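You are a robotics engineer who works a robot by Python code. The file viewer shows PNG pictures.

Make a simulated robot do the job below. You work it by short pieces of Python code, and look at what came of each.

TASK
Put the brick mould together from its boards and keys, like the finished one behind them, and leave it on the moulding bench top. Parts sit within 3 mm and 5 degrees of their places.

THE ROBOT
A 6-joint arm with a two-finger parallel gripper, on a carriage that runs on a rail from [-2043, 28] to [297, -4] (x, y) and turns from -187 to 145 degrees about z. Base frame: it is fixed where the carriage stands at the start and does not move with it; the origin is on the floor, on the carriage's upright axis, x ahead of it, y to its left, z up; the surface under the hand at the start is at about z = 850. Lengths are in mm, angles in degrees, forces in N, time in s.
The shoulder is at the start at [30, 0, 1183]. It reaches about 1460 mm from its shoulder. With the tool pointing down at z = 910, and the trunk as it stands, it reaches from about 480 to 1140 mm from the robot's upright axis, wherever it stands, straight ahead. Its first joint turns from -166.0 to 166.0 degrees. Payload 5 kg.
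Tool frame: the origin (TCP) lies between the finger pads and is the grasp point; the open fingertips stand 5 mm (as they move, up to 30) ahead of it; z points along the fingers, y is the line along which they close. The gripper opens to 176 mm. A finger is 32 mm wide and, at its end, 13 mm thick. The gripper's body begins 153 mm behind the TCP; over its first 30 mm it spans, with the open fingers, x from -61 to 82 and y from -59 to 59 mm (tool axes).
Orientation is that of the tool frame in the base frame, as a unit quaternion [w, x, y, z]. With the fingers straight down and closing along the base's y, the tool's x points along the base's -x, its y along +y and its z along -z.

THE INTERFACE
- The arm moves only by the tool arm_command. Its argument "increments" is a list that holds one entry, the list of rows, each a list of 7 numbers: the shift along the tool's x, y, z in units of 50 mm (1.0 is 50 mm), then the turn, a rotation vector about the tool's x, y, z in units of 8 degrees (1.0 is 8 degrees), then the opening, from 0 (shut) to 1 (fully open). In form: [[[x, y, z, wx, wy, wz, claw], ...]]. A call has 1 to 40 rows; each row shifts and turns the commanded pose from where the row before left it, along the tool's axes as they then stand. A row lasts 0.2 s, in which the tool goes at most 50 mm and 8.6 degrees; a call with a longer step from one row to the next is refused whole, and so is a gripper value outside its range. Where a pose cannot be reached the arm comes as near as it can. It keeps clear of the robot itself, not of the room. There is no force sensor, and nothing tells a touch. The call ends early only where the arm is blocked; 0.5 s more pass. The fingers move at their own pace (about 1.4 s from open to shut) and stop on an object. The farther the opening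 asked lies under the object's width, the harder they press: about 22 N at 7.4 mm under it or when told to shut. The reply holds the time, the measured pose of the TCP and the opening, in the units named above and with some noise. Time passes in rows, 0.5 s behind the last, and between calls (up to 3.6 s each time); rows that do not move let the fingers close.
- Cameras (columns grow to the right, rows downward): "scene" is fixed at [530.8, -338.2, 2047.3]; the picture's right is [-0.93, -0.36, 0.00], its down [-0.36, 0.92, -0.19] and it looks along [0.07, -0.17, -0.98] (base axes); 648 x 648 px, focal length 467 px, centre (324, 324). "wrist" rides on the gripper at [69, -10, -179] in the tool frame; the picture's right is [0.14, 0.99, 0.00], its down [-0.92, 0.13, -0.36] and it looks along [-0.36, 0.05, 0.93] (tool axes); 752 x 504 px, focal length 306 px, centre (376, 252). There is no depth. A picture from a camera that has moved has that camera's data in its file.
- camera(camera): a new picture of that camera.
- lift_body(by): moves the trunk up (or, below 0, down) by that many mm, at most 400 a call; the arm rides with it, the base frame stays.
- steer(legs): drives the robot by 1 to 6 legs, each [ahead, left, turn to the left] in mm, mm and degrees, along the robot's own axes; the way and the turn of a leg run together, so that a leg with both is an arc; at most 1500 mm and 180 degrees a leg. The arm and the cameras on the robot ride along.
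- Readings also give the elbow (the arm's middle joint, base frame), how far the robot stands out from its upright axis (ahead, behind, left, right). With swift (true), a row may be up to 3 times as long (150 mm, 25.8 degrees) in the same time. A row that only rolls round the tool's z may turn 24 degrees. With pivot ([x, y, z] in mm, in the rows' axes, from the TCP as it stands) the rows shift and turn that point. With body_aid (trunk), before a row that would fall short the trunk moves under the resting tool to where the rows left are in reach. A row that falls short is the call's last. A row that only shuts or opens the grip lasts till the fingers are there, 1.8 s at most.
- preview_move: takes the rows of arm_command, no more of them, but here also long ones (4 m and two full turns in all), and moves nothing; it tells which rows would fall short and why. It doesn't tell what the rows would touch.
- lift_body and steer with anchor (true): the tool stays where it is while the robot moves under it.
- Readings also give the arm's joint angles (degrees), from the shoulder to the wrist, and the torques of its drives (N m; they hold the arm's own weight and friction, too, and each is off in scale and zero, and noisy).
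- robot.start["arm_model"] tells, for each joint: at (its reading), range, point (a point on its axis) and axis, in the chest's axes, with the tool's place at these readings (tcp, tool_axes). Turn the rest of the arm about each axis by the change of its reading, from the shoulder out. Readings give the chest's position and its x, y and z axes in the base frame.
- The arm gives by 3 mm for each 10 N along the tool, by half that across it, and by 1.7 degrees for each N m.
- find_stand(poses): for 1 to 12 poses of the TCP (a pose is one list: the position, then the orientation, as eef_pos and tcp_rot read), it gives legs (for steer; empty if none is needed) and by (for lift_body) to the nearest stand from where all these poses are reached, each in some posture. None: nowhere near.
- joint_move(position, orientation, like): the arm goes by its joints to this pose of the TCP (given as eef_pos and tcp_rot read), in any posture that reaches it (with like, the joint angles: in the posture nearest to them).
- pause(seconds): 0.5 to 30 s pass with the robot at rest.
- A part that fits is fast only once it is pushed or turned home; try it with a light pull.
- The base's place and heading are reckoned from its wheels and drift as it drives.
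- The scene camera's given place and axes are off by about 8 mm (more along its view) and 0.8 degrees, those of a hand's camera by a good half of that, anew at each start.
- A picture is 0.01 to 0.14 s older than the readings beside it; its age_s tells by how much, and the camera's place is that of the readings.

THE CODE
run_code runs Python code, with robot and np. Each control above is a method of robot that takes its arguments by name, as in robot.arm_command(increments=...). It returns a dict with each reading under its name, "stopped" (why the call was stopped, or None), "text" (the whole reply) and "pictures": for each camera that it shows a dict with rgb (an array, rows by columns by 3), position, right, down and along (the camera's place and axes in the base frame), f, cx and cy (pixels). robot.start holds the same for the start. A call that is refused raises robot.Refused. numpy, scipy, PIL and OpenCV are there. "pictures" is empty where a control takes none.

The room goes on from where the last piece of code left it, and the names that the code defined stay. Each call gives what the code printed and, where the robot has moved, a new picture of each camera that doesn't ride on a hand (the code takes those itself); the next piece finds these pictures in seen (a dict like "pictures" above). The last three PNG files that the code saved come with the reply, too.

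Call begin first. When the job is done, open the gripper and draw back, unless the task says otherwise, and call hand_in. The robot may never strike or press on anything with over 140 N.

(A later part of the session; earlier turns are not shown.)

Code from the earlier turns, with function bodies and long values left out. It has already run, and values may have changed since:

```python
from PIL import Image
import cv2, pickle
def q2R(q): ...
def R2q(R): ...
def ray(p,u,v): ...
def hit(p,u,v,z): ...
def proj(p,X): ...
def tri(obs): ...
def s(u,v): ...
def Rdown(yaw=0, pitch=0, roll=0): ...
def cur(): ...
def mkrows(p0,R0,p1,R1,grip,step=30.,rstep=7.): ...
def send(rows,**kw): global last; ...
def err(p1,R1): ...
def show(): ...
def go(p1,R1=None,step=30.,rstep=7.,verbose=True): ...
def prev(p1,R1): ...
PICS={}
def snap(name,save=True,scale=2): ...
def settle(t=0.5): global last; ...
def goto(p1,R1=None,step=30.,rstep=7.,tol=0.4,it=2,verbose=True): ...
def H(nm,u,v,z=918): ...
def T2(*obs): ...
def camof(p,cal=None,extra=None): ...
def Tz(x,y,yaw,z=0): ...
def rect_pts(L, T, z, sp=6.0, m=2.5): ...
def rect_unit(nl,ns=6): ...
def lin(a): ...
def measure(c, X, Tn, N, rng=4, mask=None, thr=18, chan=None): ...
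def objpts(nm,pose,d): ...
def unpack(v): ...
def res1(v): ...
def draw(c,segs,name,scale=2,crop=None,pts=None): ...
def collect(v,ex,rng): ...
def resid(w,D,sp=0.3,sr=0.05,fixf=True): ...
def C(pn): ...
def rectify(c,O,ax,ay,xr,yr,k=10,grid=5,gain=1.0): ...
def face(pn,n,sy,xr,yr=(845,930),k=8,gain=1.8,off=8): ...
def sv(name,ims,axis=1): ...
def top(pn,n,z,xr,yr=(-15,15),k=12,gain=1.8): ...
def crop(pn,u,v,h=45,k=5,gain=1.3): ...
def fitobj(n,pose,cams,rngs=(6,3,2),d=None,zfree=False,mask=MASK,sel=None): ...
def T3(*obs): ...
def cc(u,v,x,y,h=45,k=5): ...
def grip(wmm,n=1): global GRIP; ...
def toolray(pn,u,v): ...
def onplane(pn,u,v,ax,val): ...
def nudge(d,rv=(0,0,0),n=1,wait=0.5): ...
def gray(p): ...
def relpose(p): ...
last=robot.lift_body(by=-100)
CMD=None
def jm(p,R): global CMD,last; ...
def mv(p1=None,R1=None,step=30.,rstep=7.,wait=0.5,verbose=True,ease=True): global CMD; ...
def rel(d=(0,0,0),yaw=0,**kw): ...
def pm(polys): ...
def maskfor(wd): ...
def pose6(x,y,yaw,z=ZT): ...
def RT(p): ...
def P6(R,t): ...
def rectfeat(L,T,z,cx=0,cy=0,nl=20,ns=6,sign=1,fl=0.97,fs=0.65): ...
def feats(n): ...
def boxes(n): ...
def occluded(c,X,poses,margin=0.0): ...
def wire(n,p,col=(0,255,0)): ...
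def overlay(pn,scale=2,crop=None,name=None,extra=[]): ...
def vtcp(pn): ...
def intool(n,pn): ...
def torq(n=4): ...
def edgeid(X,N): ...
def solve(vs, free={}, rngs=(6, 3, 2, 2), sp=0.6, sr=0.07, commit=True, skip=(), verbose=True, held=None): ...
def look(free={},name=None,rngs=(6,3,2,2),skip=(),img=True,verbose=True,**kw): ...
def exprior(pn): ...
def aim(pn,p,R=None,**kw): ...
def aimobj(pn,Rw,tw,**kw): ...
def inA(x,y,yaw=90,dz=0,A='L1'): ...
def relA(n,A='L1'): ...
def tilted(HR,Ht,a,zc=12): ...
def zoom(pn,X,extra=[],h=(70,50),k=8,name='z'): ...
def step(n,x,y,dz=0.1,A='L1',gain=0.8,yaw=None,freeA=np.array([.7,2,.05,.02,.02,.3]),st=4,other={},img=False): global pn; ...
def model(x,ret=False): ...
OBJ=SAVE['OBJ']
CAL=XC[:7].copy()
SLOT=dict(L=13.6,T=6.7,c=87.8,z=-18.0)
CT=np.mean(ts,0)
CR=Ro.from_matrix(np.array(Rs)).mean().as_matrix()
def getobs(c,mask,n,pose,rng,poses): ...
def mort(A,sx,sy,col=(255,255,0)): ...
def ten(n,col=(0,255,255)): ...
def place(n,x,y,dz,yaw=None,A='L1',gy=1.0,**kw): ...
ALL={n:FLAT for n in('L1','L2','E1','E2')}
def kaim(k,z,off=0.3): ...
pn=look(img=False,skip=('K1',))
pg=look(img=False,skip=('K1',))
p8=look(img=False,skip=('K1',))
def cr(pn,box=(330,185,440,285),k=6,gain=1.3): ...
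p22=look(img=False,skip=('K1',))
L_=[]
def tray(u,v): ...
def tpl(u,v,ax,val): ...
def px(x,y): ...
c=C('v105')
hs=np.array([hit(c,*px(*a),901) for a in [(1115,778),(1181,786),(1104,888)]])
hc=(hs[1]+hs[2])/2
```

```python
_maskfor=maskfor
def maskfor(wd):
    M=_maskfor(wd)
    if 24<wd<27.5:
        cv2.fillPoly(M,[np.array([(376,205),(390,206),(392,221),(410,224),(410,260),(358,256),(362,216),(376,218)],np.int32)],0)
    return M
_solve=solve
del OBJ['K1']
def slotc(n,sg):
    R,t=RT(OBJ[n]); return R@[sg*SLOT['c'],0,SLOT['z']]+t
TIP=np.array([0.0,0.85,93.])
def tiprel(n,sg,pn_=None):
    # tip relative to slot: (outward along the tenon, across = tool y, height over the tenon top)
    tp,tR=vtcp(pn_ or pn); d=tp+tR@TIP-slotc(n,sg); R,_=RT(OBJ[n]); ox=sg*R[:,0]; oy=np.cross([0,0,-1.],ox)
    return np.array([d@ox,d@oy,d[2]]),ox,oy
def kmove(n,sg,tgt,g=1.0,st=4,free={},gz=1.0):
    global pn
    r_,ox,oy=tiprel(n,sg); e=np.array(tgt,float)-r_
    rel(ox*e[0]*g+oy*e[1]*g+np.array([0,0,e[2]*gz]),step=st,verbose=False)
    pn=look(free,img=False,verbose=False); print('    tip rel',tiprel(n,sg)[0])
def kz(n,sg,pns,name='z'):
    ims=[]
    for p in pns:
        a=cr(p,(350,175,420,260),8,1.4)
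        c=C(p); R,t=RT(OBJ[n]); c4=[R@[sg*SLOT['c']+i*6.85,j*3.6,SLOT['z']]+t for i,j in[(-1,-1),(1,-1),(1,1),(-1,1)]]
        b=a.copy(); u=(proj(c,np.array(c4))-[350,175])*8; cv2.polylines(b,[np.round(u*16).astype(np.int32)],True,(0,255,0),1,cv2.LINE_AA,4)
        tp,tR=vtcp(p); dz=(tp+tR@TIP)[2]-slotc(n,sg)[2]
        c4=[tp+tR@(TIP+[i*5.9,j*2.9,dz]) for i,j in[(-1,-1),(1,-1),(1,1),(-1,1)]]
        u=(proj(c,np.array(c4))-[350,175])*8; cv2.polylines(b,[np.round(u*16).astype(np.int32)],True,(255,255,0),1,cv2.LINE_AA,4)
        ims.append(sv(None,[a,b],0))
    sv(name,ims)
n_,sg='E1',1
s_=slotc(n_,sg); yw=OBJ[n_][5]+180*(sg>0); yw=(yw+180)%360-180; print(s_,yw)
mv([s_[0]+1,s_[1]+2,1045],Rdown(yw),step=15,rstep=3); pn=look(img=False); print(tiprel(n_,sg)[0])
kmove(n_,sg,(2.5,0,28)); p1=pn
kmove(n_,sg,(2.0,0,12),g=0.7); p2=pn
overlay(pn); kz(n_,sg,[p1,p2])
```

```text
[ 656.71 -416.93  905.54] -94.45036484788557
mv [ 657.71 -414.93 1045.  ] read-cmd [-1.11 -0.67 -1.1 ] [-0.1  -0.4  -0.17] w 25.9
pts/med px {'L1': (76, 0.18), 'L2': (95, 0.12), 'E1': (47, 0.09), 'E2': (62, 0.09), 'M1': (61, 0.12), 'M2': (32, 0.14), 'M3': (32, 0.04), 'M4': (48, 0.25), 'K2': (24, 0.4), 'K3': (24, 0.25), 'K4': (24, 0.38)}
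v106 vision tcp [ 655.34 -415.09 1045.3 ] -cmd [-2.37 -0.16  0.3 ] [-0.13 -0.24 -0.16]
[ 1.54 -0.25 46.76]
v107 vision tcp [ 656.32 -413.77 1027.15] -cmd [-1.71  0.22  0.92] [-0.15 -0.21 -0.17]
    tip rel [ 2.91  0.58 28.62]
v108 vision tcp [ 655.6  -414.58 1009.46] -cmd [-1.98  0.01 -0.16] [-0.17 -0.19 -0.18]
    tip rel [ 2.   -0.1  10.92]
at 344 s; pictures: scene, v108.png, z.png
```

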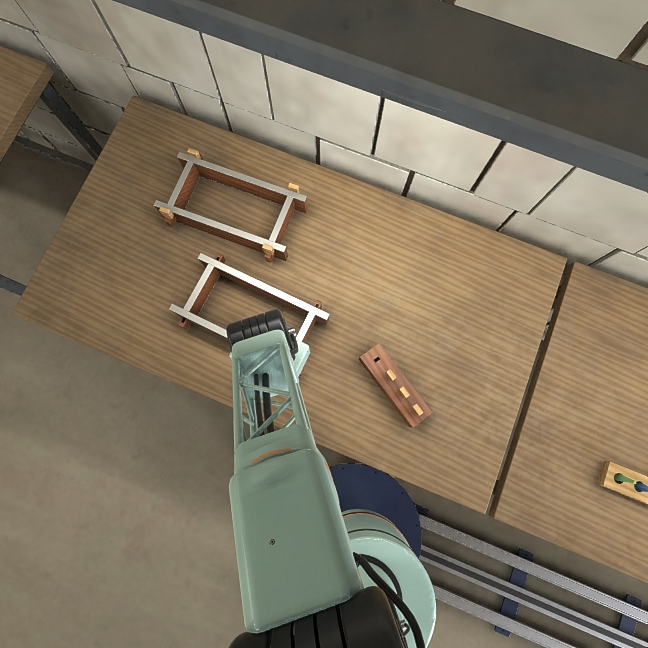

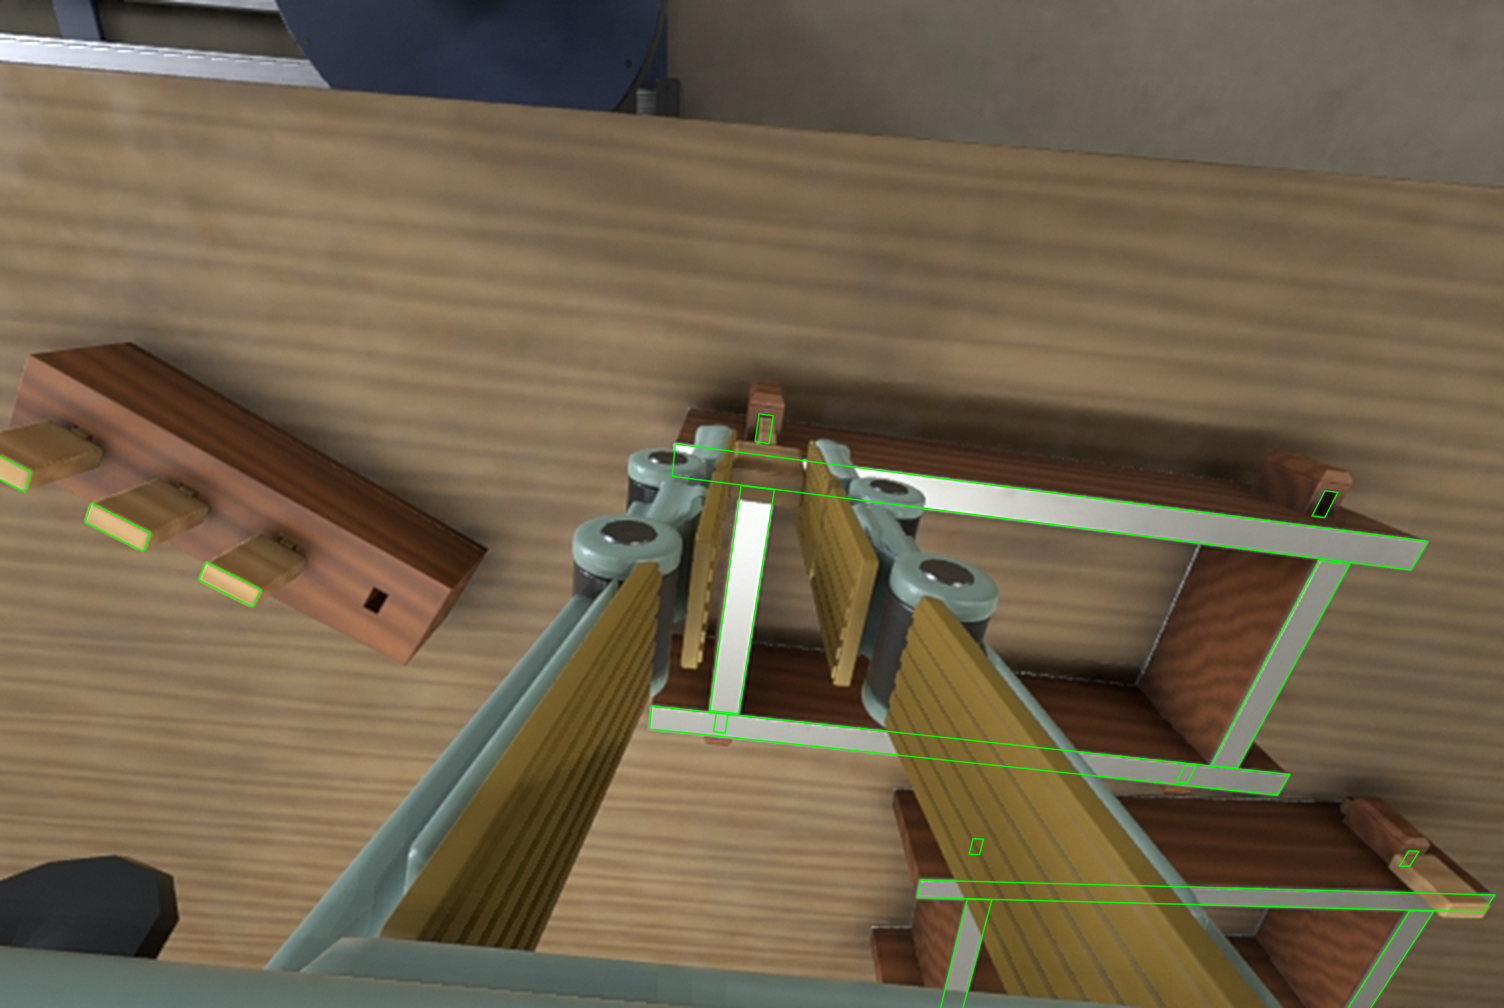

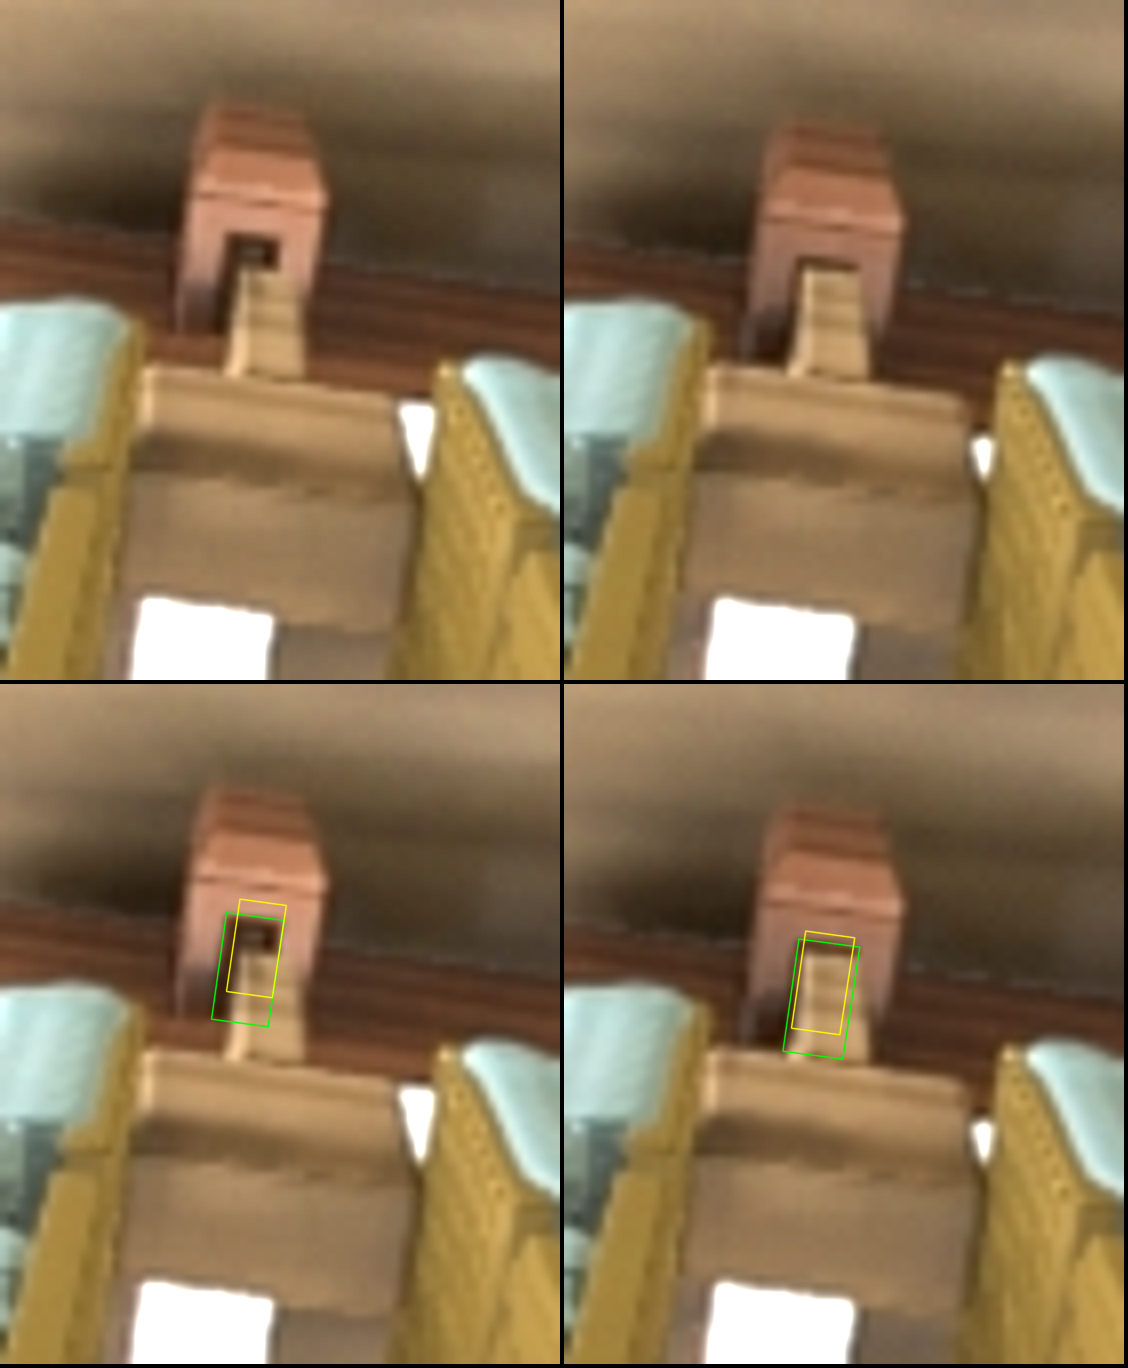

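```python
def align(n,sg,h,tries=5,tol=(0.55,0.4),x0=0.0):
    for i in range(tries):
        r_=tiprel(n,sg)[0]
        if abs(r_[0]-x0)<tol[0] and abs(r_[1])<tol[1] and r_[2]<h+1.5: return True
        kmove(n,sg,(x0,0,h),g=0.7,st=2,gz=0.8)
    r_=tiprel(n,sg)[0]; return abs(r_[0]-x0)<tol[0] and abs(r_[1])<tol[1]
ok=align(n_,sg,6); print(ok); p1=pn
kmove(n_,sg,(0,0,2),g=0.3,st=2); p2=pn
kz(n_,sg,[p1,p2])
```

```text
v109 vision tcp [ 656.79 -415.92 1005.8 ] -cmd [-0.76  0.08  0.12] [-0.17 -0.2  -0.18]
    tip rel [0.77 1.19 7.27]
v110 vision tcp [ 655.9  -416.28 1005.76] -cmd [-0.77  0.18  1.09] [-0.19 -0.18 -0.18]
    tip rel [0.3  0.32 7.23]
True
v111 vision tcp [ 655.86 -416.36 1000.08] -cmd [-0.7   0.19  0.64] [-0.15 -0.2  -0.17]
    tip rel [0.28 0.32 1.55]
at 348 s; pictures: scene, z.png
```

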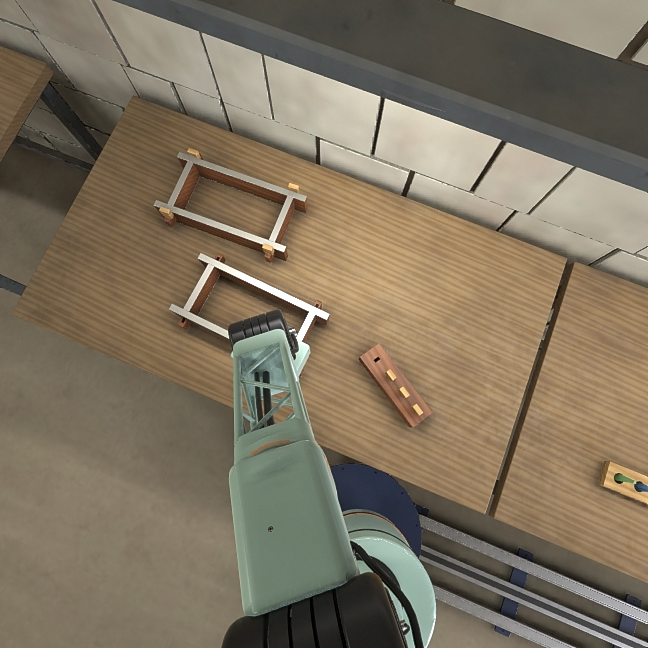

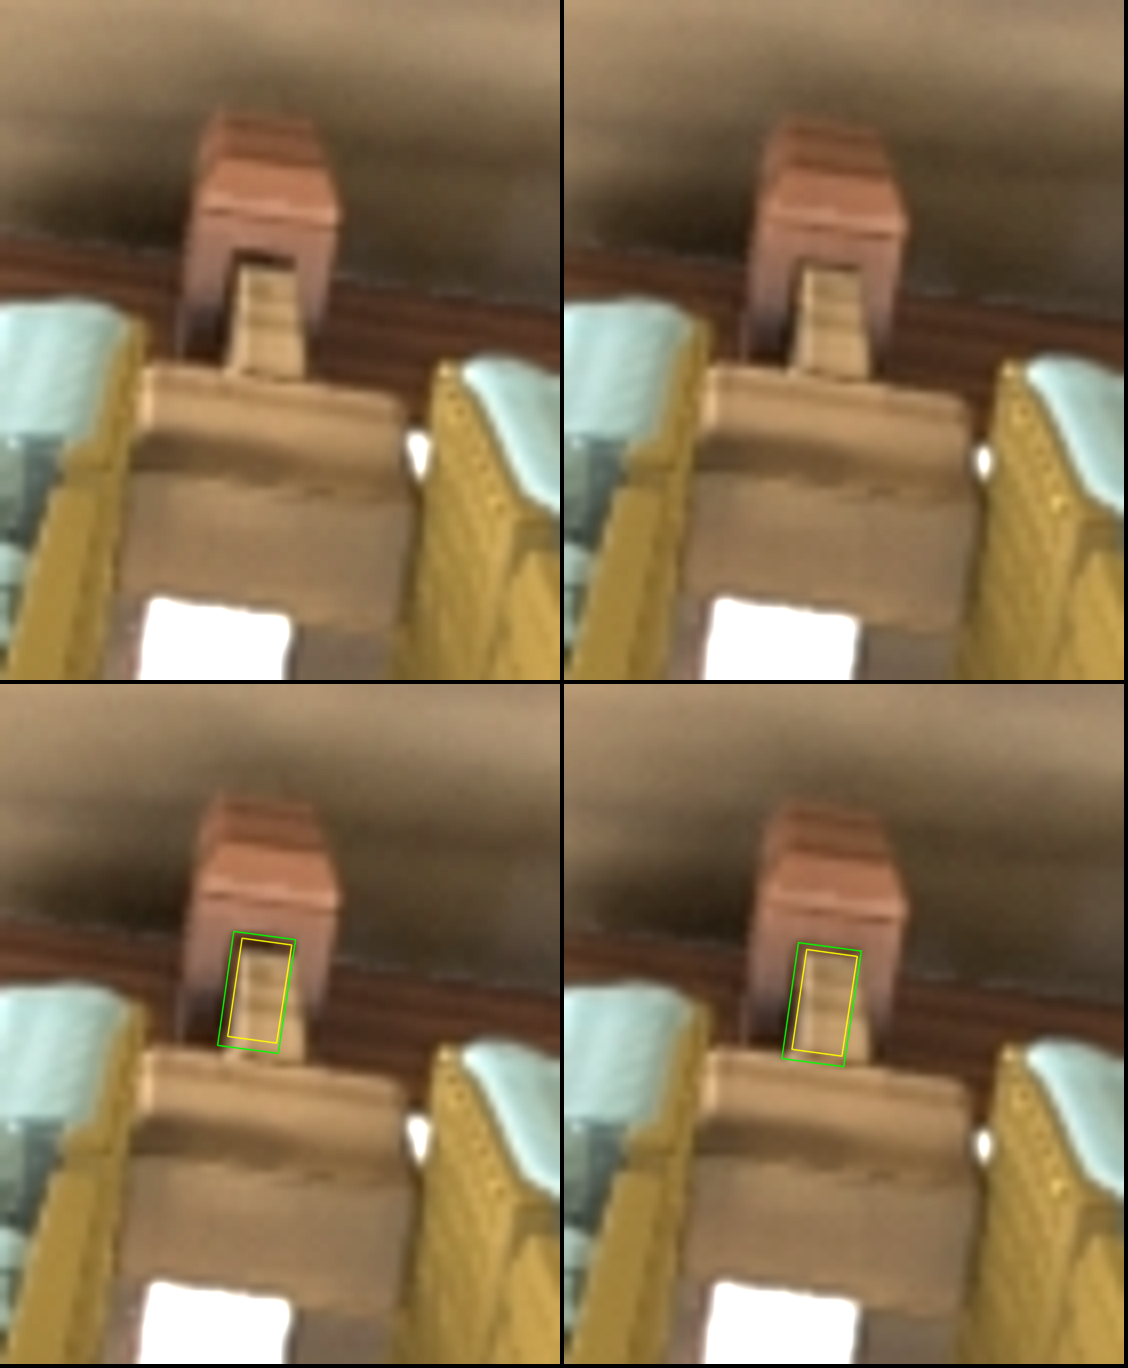

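```python
def keyedge(p):
    # row of the key top's back edge and of the head's front top edge, in px
    g=PICS[p]['rgb'].astype(float); col=g[240:262,372:381,2].mean(1); d=np.abs(np.diff(col)); i=d.argmax(); a=max(i-1,0)
    return 240+1+(d[a:i+2]*np.arange(a,min(i+2,len(d)))).sum()/d[a:i+2].sum()
def descend(n,sg,hs,g=0.3,lim=2.6):
    e0=keyedge(pn); z0=(vtcp(pn)[0]-CMD[0])[2]
    for h in hs:
        r_,ox,oy=tiprel(n,sg); want=h-(r_[2]-((vtcp(pn)[0]-CMD[0])[2]-z0))
        kmove(n,sg,(0,0,r_[2]+want),g=g,st=1.5)
        dz=(vtcp(pn)[0]-CMD[0])[2]-z0; print('    held back',round(dz,2),'key edge',round(keyedge(pn)-e0,2),'T',last['joint torques'])
        if dz>lim or abs(keyedge(pn)-e0)>0.7: print('resistance'); return False
    return True
p1=pn; descend(n_,sg,(-1.5,-4.5,-8,-12)); kz(n_,sg,[p1,pn])
```

```text
v112 vision tcp [ 655.78 -416.35  996.82] -cmd [-0.69  0.27  0.42] [-0.16 -0.2  -0.16]
    tip rel [ 0.27  0.22 -1.72]
    held back -0.22 key edge 0.01 T [1.15, -42.06, -0.88, -16.59, 0.04, 0.35, 0.0]
v113 vision tcp [ 656.15 -415.86  994.68] -cmd [-0.25  0.84  1.29] [-0.16 -0.06 -0.16]
    tip rel [ 0.76  0.33 -3.86]
    held back 0.65 key edge 0.01 T [-0.14, -41.04, -1.01, -17.96, 0.02, 0.22, -0.01]
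v114 vision tcp [ 656.15 -416.95  991.4 ] -cmd [-0.12 -0.03  1.51] [-0.09 -0.02 -0.15]
    tip rel [-0.2   0.35 -7.14]
    held back 0.86 key edge 0.01 T [1.46, -41.33, -0.45, -18.23, 0.1, 0.08, -0.15]
v115 vision tcp [ 656.74 -417.12  987.95] -cmd [ 0.56 -0.27  2.05] [-0.06  0.05 -0.18]
    tip rel [ -0.3    0.83 -10.59]
    held back 1.41 key edge 0.03 T [-0.66, -42.15, -0.77, -16.9, 0.29, -0.42, -0.17]
at 354 s; pictures: scene, z.png
```

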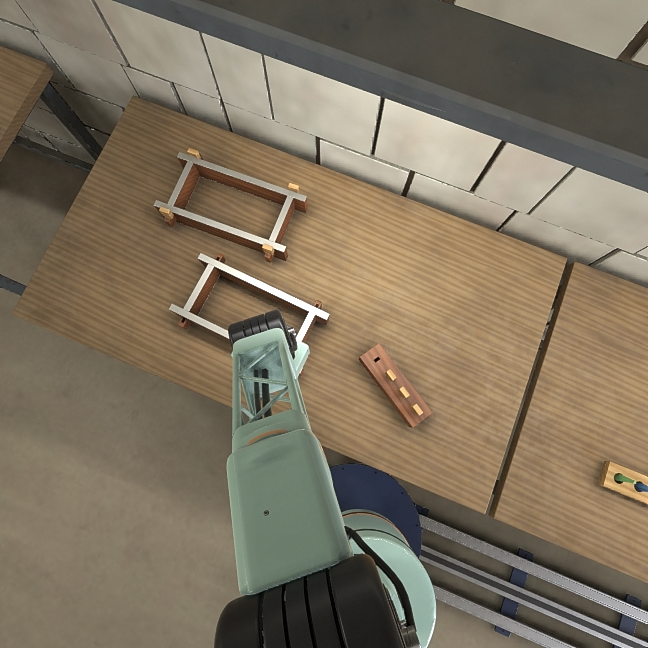

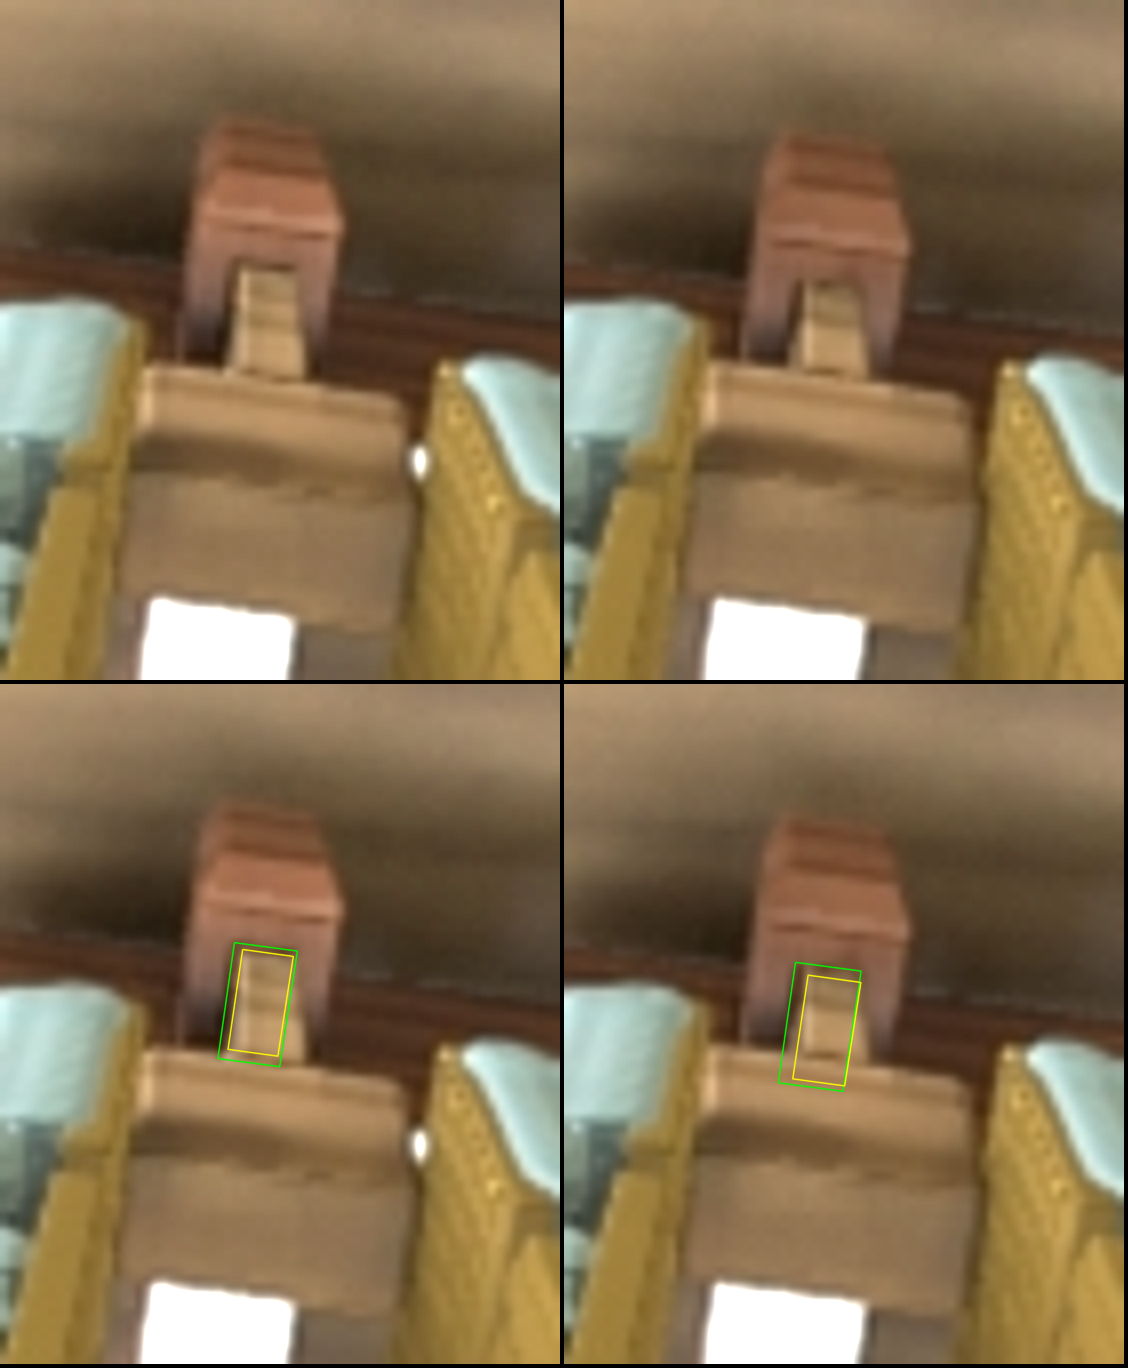

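```python
p1=pn; descend(n_,sg,(-16,-22,-28,-33,-37,-40),g=0.4); kz(n_,sg,[p1,pn])
```

```text
v116 vision tcp [ 655.94 -416.21  981.15] -cmd [0.09 0.5  0.66] [-0.2  -0.11 -0.12]
    tip rel [  0.34   0.23 -17.39]
    held back -1.39 key edge -0.14 T [1.21, -41.18, -0.85, -15.11, -0.01, 0.87, -0.16]
v117 vision tcp [ 656.21 -415.97  974.56] -cmd [0.45 0.87 0.08] [-0.   -0.1  -0.15]
    tip rel [  0.93   0.44 -23.97]
    held back -1.97 key edge -0.05 T [0.45, -41.83, 0.99, -15.98, 0.01, 0.33, 0.05]
v118 vision tcp [ 656.52 -416.86  968.49] -cmd [0.96 0.33 0.01] [ 0.05 -0.12 -0.14]
    tip rel [  0.14   0.84 -30.04]
    held back -2.04 key edge -0.05 T [1.26, -42.57, -1.23, -16.4, 0.0, 0.51, -0.09]
v119 vision tcp [ 656.53 -416.84  963.83] -cmd [1.32 0.38 0.35] [ 0.03 -0.1  -0.15]
    tip rel [  0.13   0.83 -34.71]
    held back -1.71 key edge -0.1 T [0.06, -43.25, -0.26, -15.33, -0.13, 0.46, -0.11]
v120 vision tcp [ 656.06 -417.02  960.47] -cmd [1.18 0.23 0.99] [-0.   -0.09 -0.17]
    tip rel [ -0.14   0.36 -38.07]
    held back -1.07 key edge -0.01 T [0.88, -42.8, -0.17, -15.94, -0.43, 0.52, -0.04]
v121 vision tcp [ 655.92 -417.03  956.98] -cmd [1.18 0.16 0.5 ] [ 0.02 -0.1  -0.2 ]
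    tip rel [ -0.11   0.23 -41.55]
    held back -1.55 key edge -0.01 T [0.69, -43.06, -0.62, -15.94, -0.36, 0.53, 0.02]
at 364 s; pictures: scene, z.png
```

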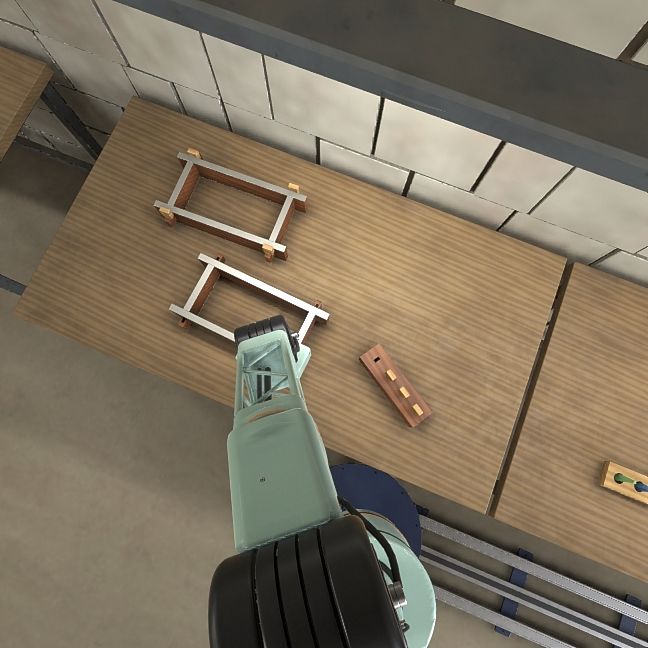

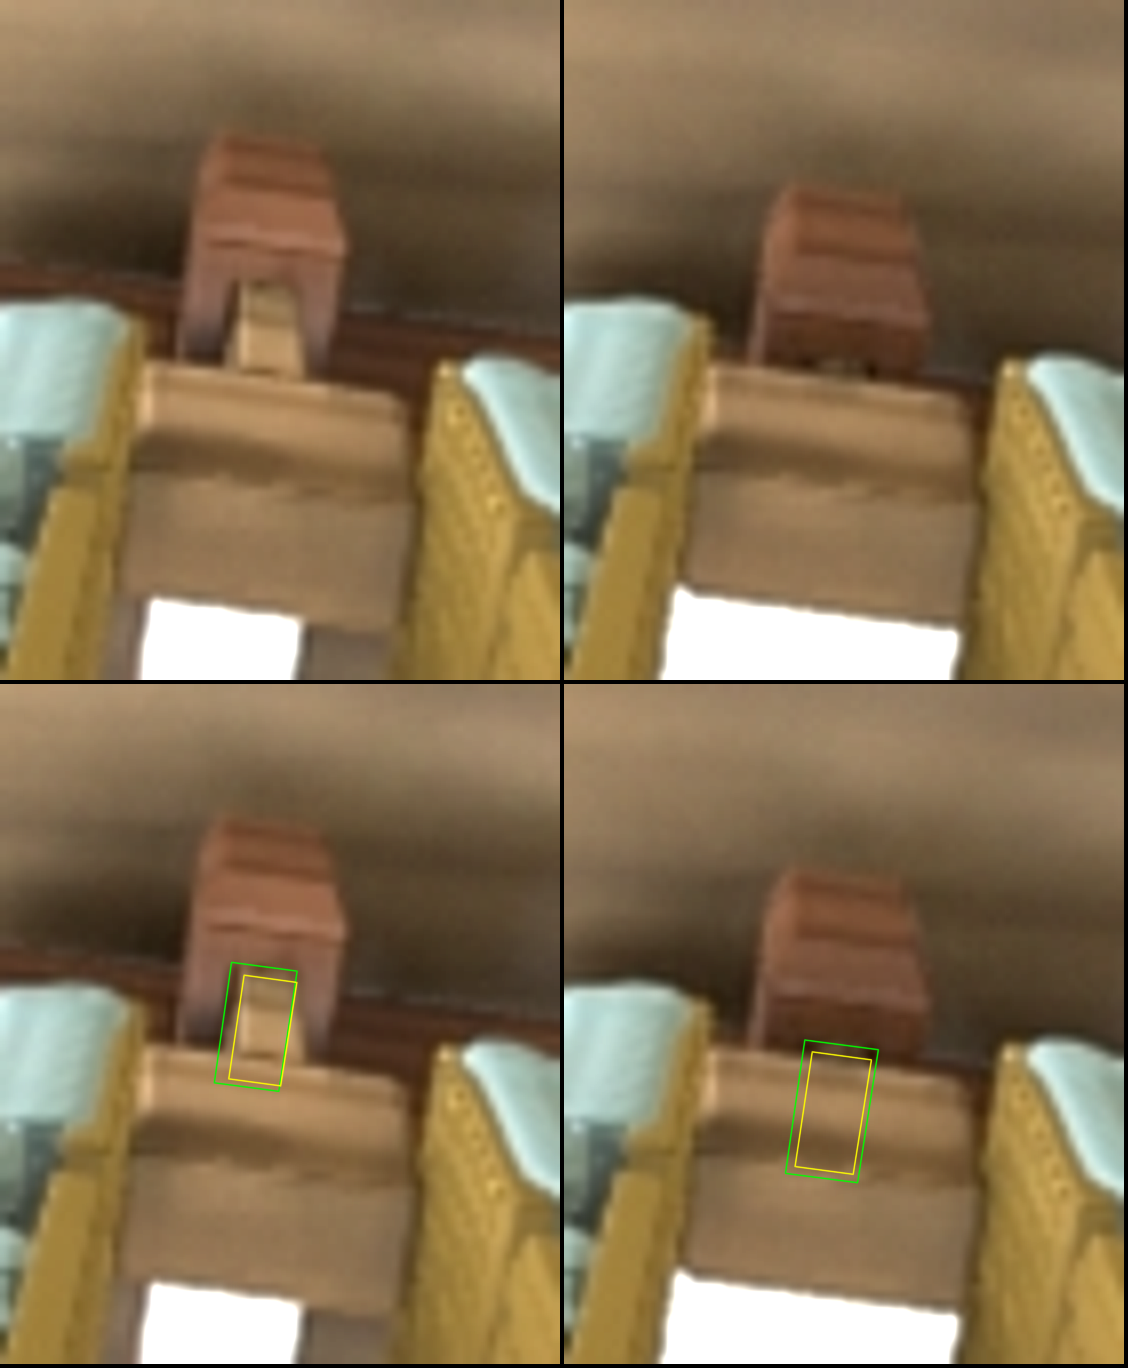

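```python
p1=pn; e0=keyedge(pn)
for i in range(4):
    rel((0,0,-1.5),step=1,verbose=False); pn=look(img=False,verbose=False)
    off=(vtcp(pn)[0]-CMD[0])[2]; print('    ',tiprel(n_,sg)[0],'edge',keyedge(pn)-e0,last['joint torques'])
    if off>2.7 or abs(keyedge(pn)-e0)>0.5: break
kz(n_,sg,[p1,pn])
```

```text
v122 vision tcp [ 655.96 -416.87  956.62] -cmd [1.22 0.31 1.64] [ 0.01 -0.05 -0.18]
     [  0.01   0.18 -41.91] edge -0.022170385395526182 [0.22, -41.28, 1.08, -13.86, -0.29, 0.32, -0.15]
v123 vision tcp [ 656.01 -416.95  956.56] -cmd [1.27 0.23 3.08] [ 0.   -0.02 -0.19]
     [ -0.07   0.18 -41.97] edge -0.03278804976557126 [1.63, -38.56, 0.12, -13.04, -0.21, 0.32, -0.08]
at 366 s; pictures: scene, z.png
```

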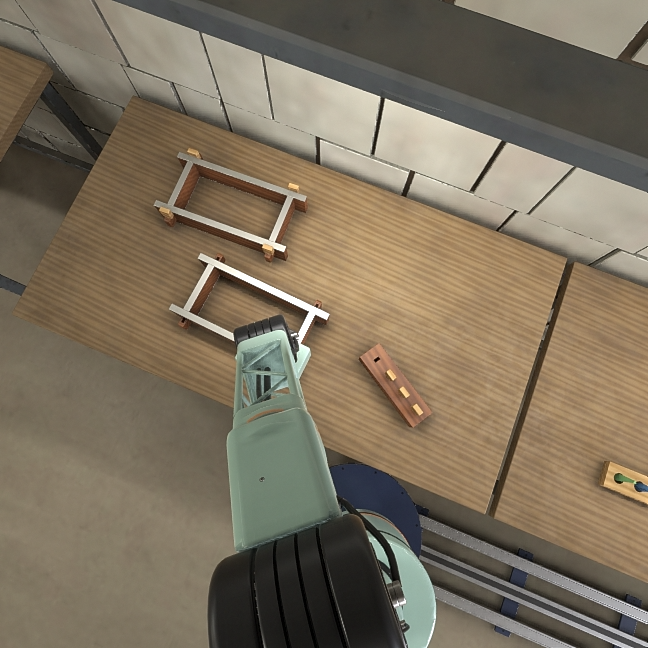

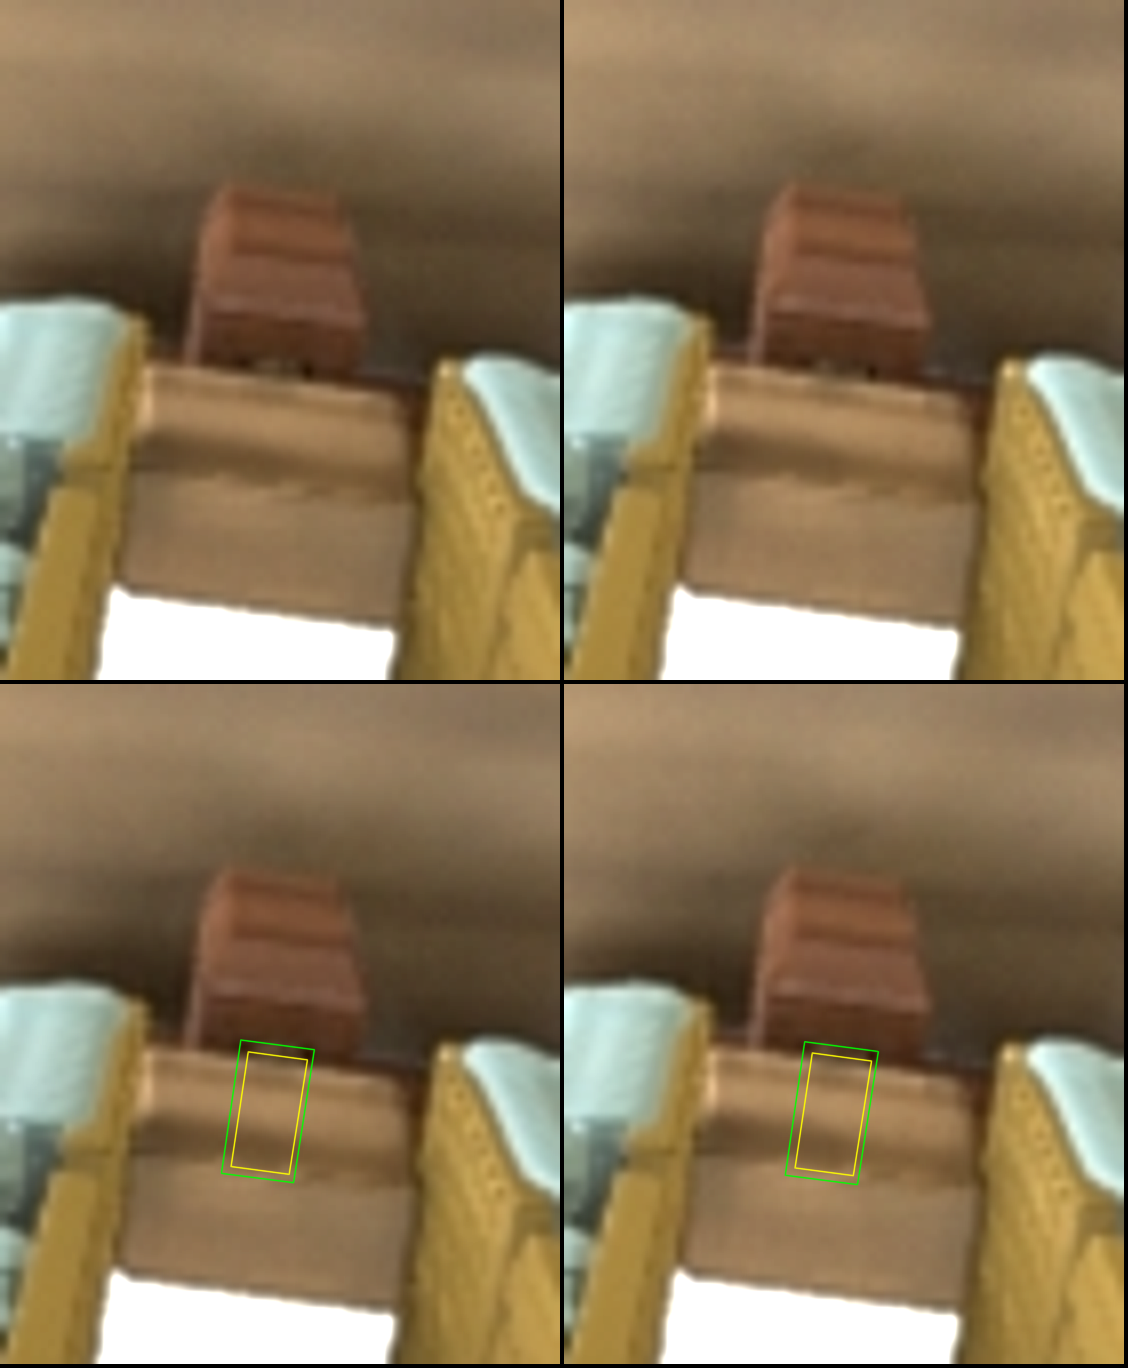

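```python
rel((0,0,2.3),step=1.5,verbose=False); p1=look(img=False,verbose=False)
grip(36); p2=look(img=False,verbose=False)
kz(n_,sg,[p1,p2])
rel((0,0,45),step=10)
mv([730,-440,1000],Rdown(-94.4,-30),step=20,rstep=5); s1=look(ALL,img=False)
for n in('E1','E2','L2'): print(n,relA(n))
overlay(s1);
```

```text
v124 vision tcp [ 655.95 -416.41  956.72] -cmd [1.21 0.77 0.93] [ 0.   -0.07 -0.21]
v125 vision tcp [ 655.82 -416.49  956.79] -cmd [1.08 0.69 1.01] [ 0.02 -0.07 -0.19]
mv [ 654.74 -417.18 1000.78] read-cmd [ 1.46 -0.02 -1.88] [ 0.07 -0.25 -0.17] w 36.2
mv [ 730. -440. 1000.] read-cmd [ 3.8  1.8 -0.3] [-0.02 -0.13  0.16] w 36.2
pts/med px {'L1': (55, 0.14), 'L2': (124, 0.14), 'E1': (37, 0.06), 'E2': (60, 0.1), 'M1': (71, 0.14), 'M2': (35, 0.1), 'M3': (34, 0.05), 'M4': (46, 0.12), 'K2': (24, 0.41)}
   L1 [ 784.68 -588.32  923.55    0.     -0.01   -4.5 ] d [-0.05  0.14  0.02 -0.   -0.   -0.08] sd [0.24 0.41 0.05 0.02 0.02 0.06]
   L2 [ 796.05 -442.51  923.54    0.     -0.01   -4.41] d [ 0.48  0.49  0.01 -0.   -0.01 -0.  ] sd [0.26 0.3  0.05 0.02 0.02 0.04]
   E1 [ 650.36 -499.48  923.53   -0.      0.     85.48] d [ 0.47  4.99 -0.01  0.   -0.   -0.07] sd [0.25 0.46 0.05 0.02 0.02 0.08]
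   E2 [ 930.84 -525.91  923.53   -0.      0.     85.63] d [0.24 1.   0.01 0.   0.   0.02] sd [0.27 0.34 0.05 0.02 0.02 0.08]
v126 vision tcp [ 732.49 -438.21  999.61] -cmd [ 2.49  1.79 -0.39] [-0.1   0.01  0.15]
E1 [-140.88   78.03   -0.01    0.01    0.     89.98]
E2 [140.81  73.69  -0.03   0.01   0.    90.13]
L2 [ -0.11 146.25  -0.01   0.    -0.     0.09]
at 372 s; pictures: scene, z.png, v126.png
```

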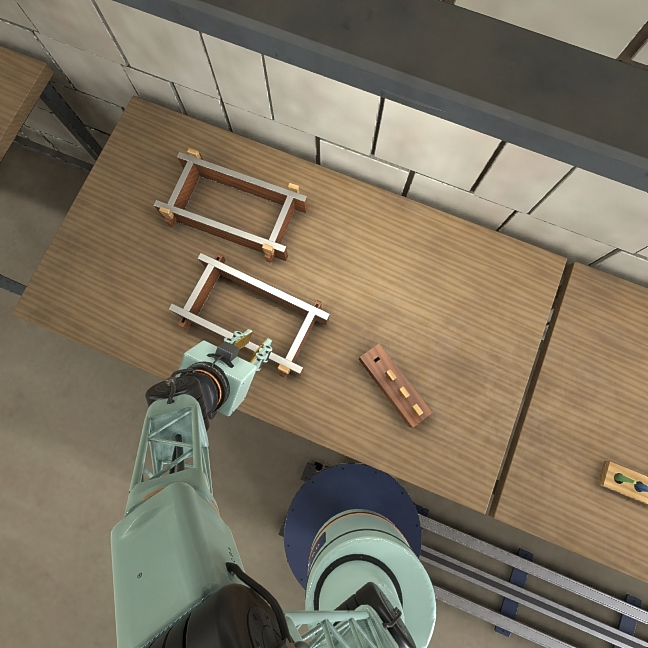

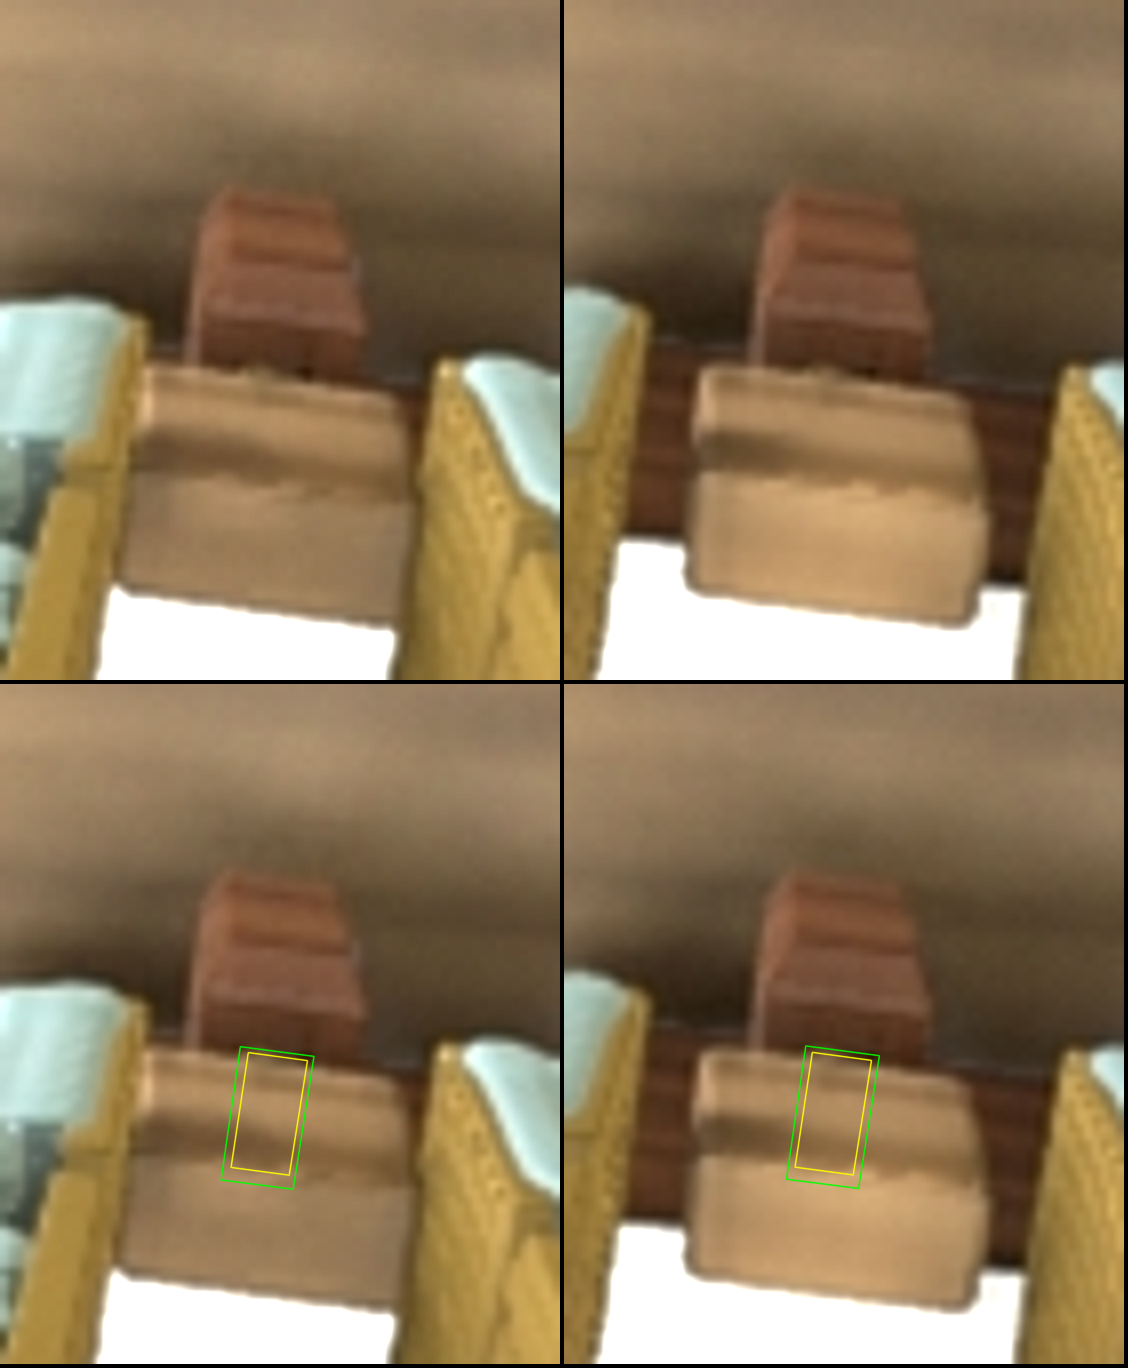

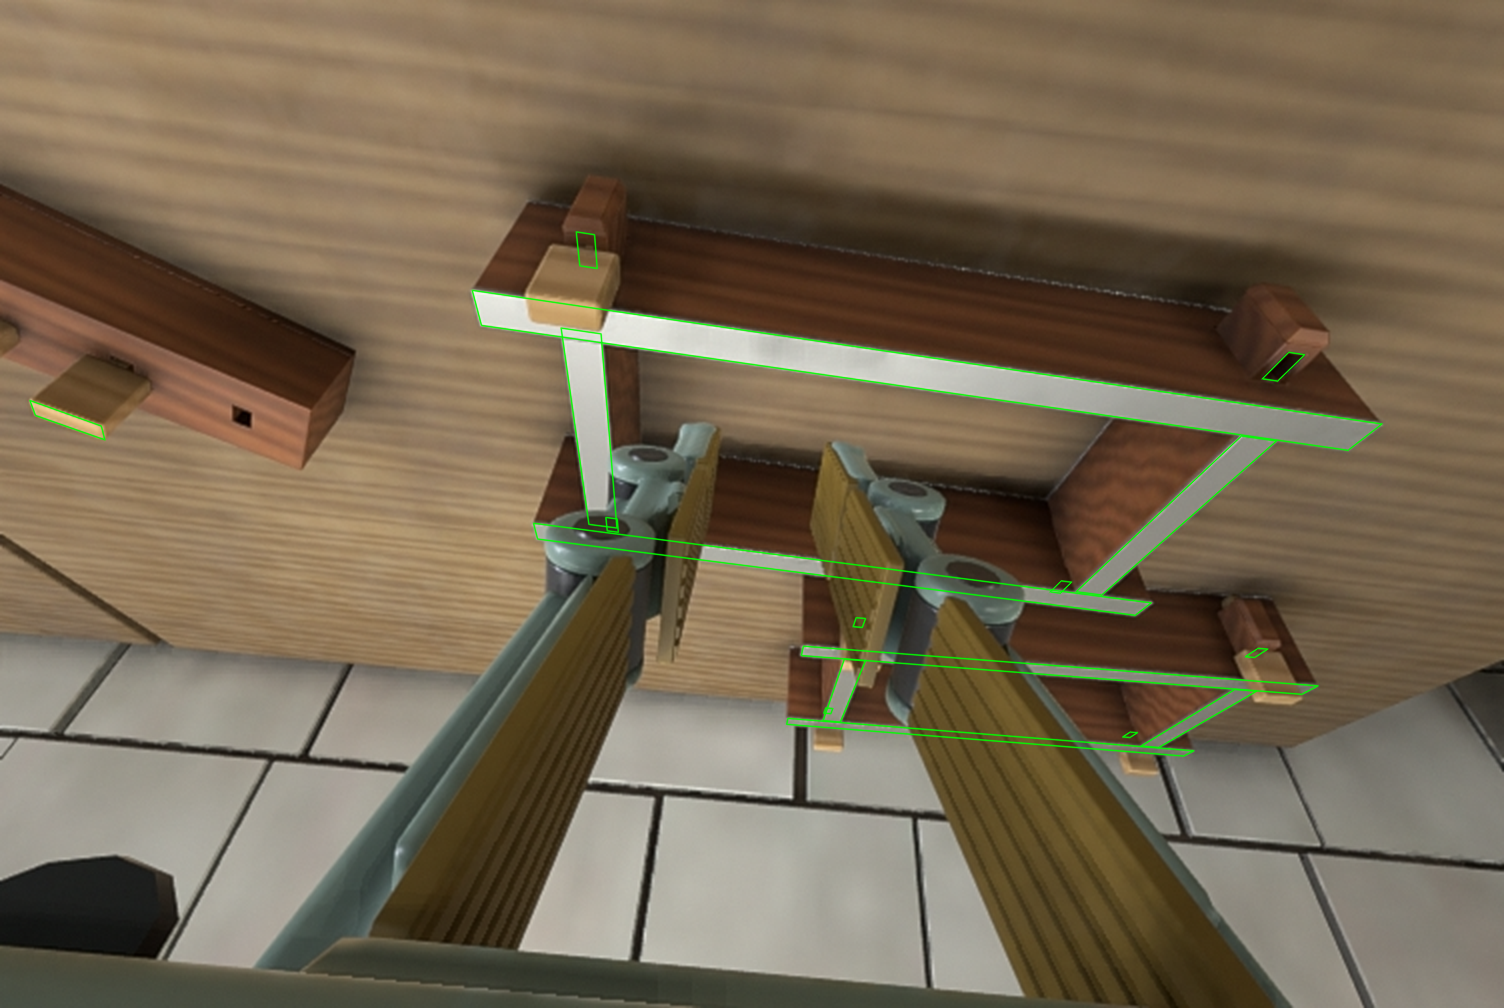

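```python
def tie():
    # the end boards' place along their length follows from the two sides
    for n in('E1','E2'):
        r_=relA(n); Rw,tw=inA(r_[0],relA('L2')[1]/2); OBJ[n][:2]=tw[:2]
tie()
def keyface(pn_,n,sg,off=5.9,k=9):
    R,t=RT(OBJ[n]); O=R@[sg*(SLOT['c']+off),0,0]+t; O[2]=0
    return rectify(C(pn_),O,np.cross([0,0,-1.],sg*R[:,0]),[0,0,1],(-24,24),(890,955),k,gain=1.5)
for n in('M3','M4'):
    R,t=RT(OBJ['M1']); d=(OBJ[n][:3]-t)@R; OBJ[n][:3]=t+R@[d[0],-73.07,0]
sv('z',[keyface(s1,'E1',1),keyface('a8','M3',1),keyface('a6','M3',1)])
```

```text
at 372 s; pictures: z.png
```

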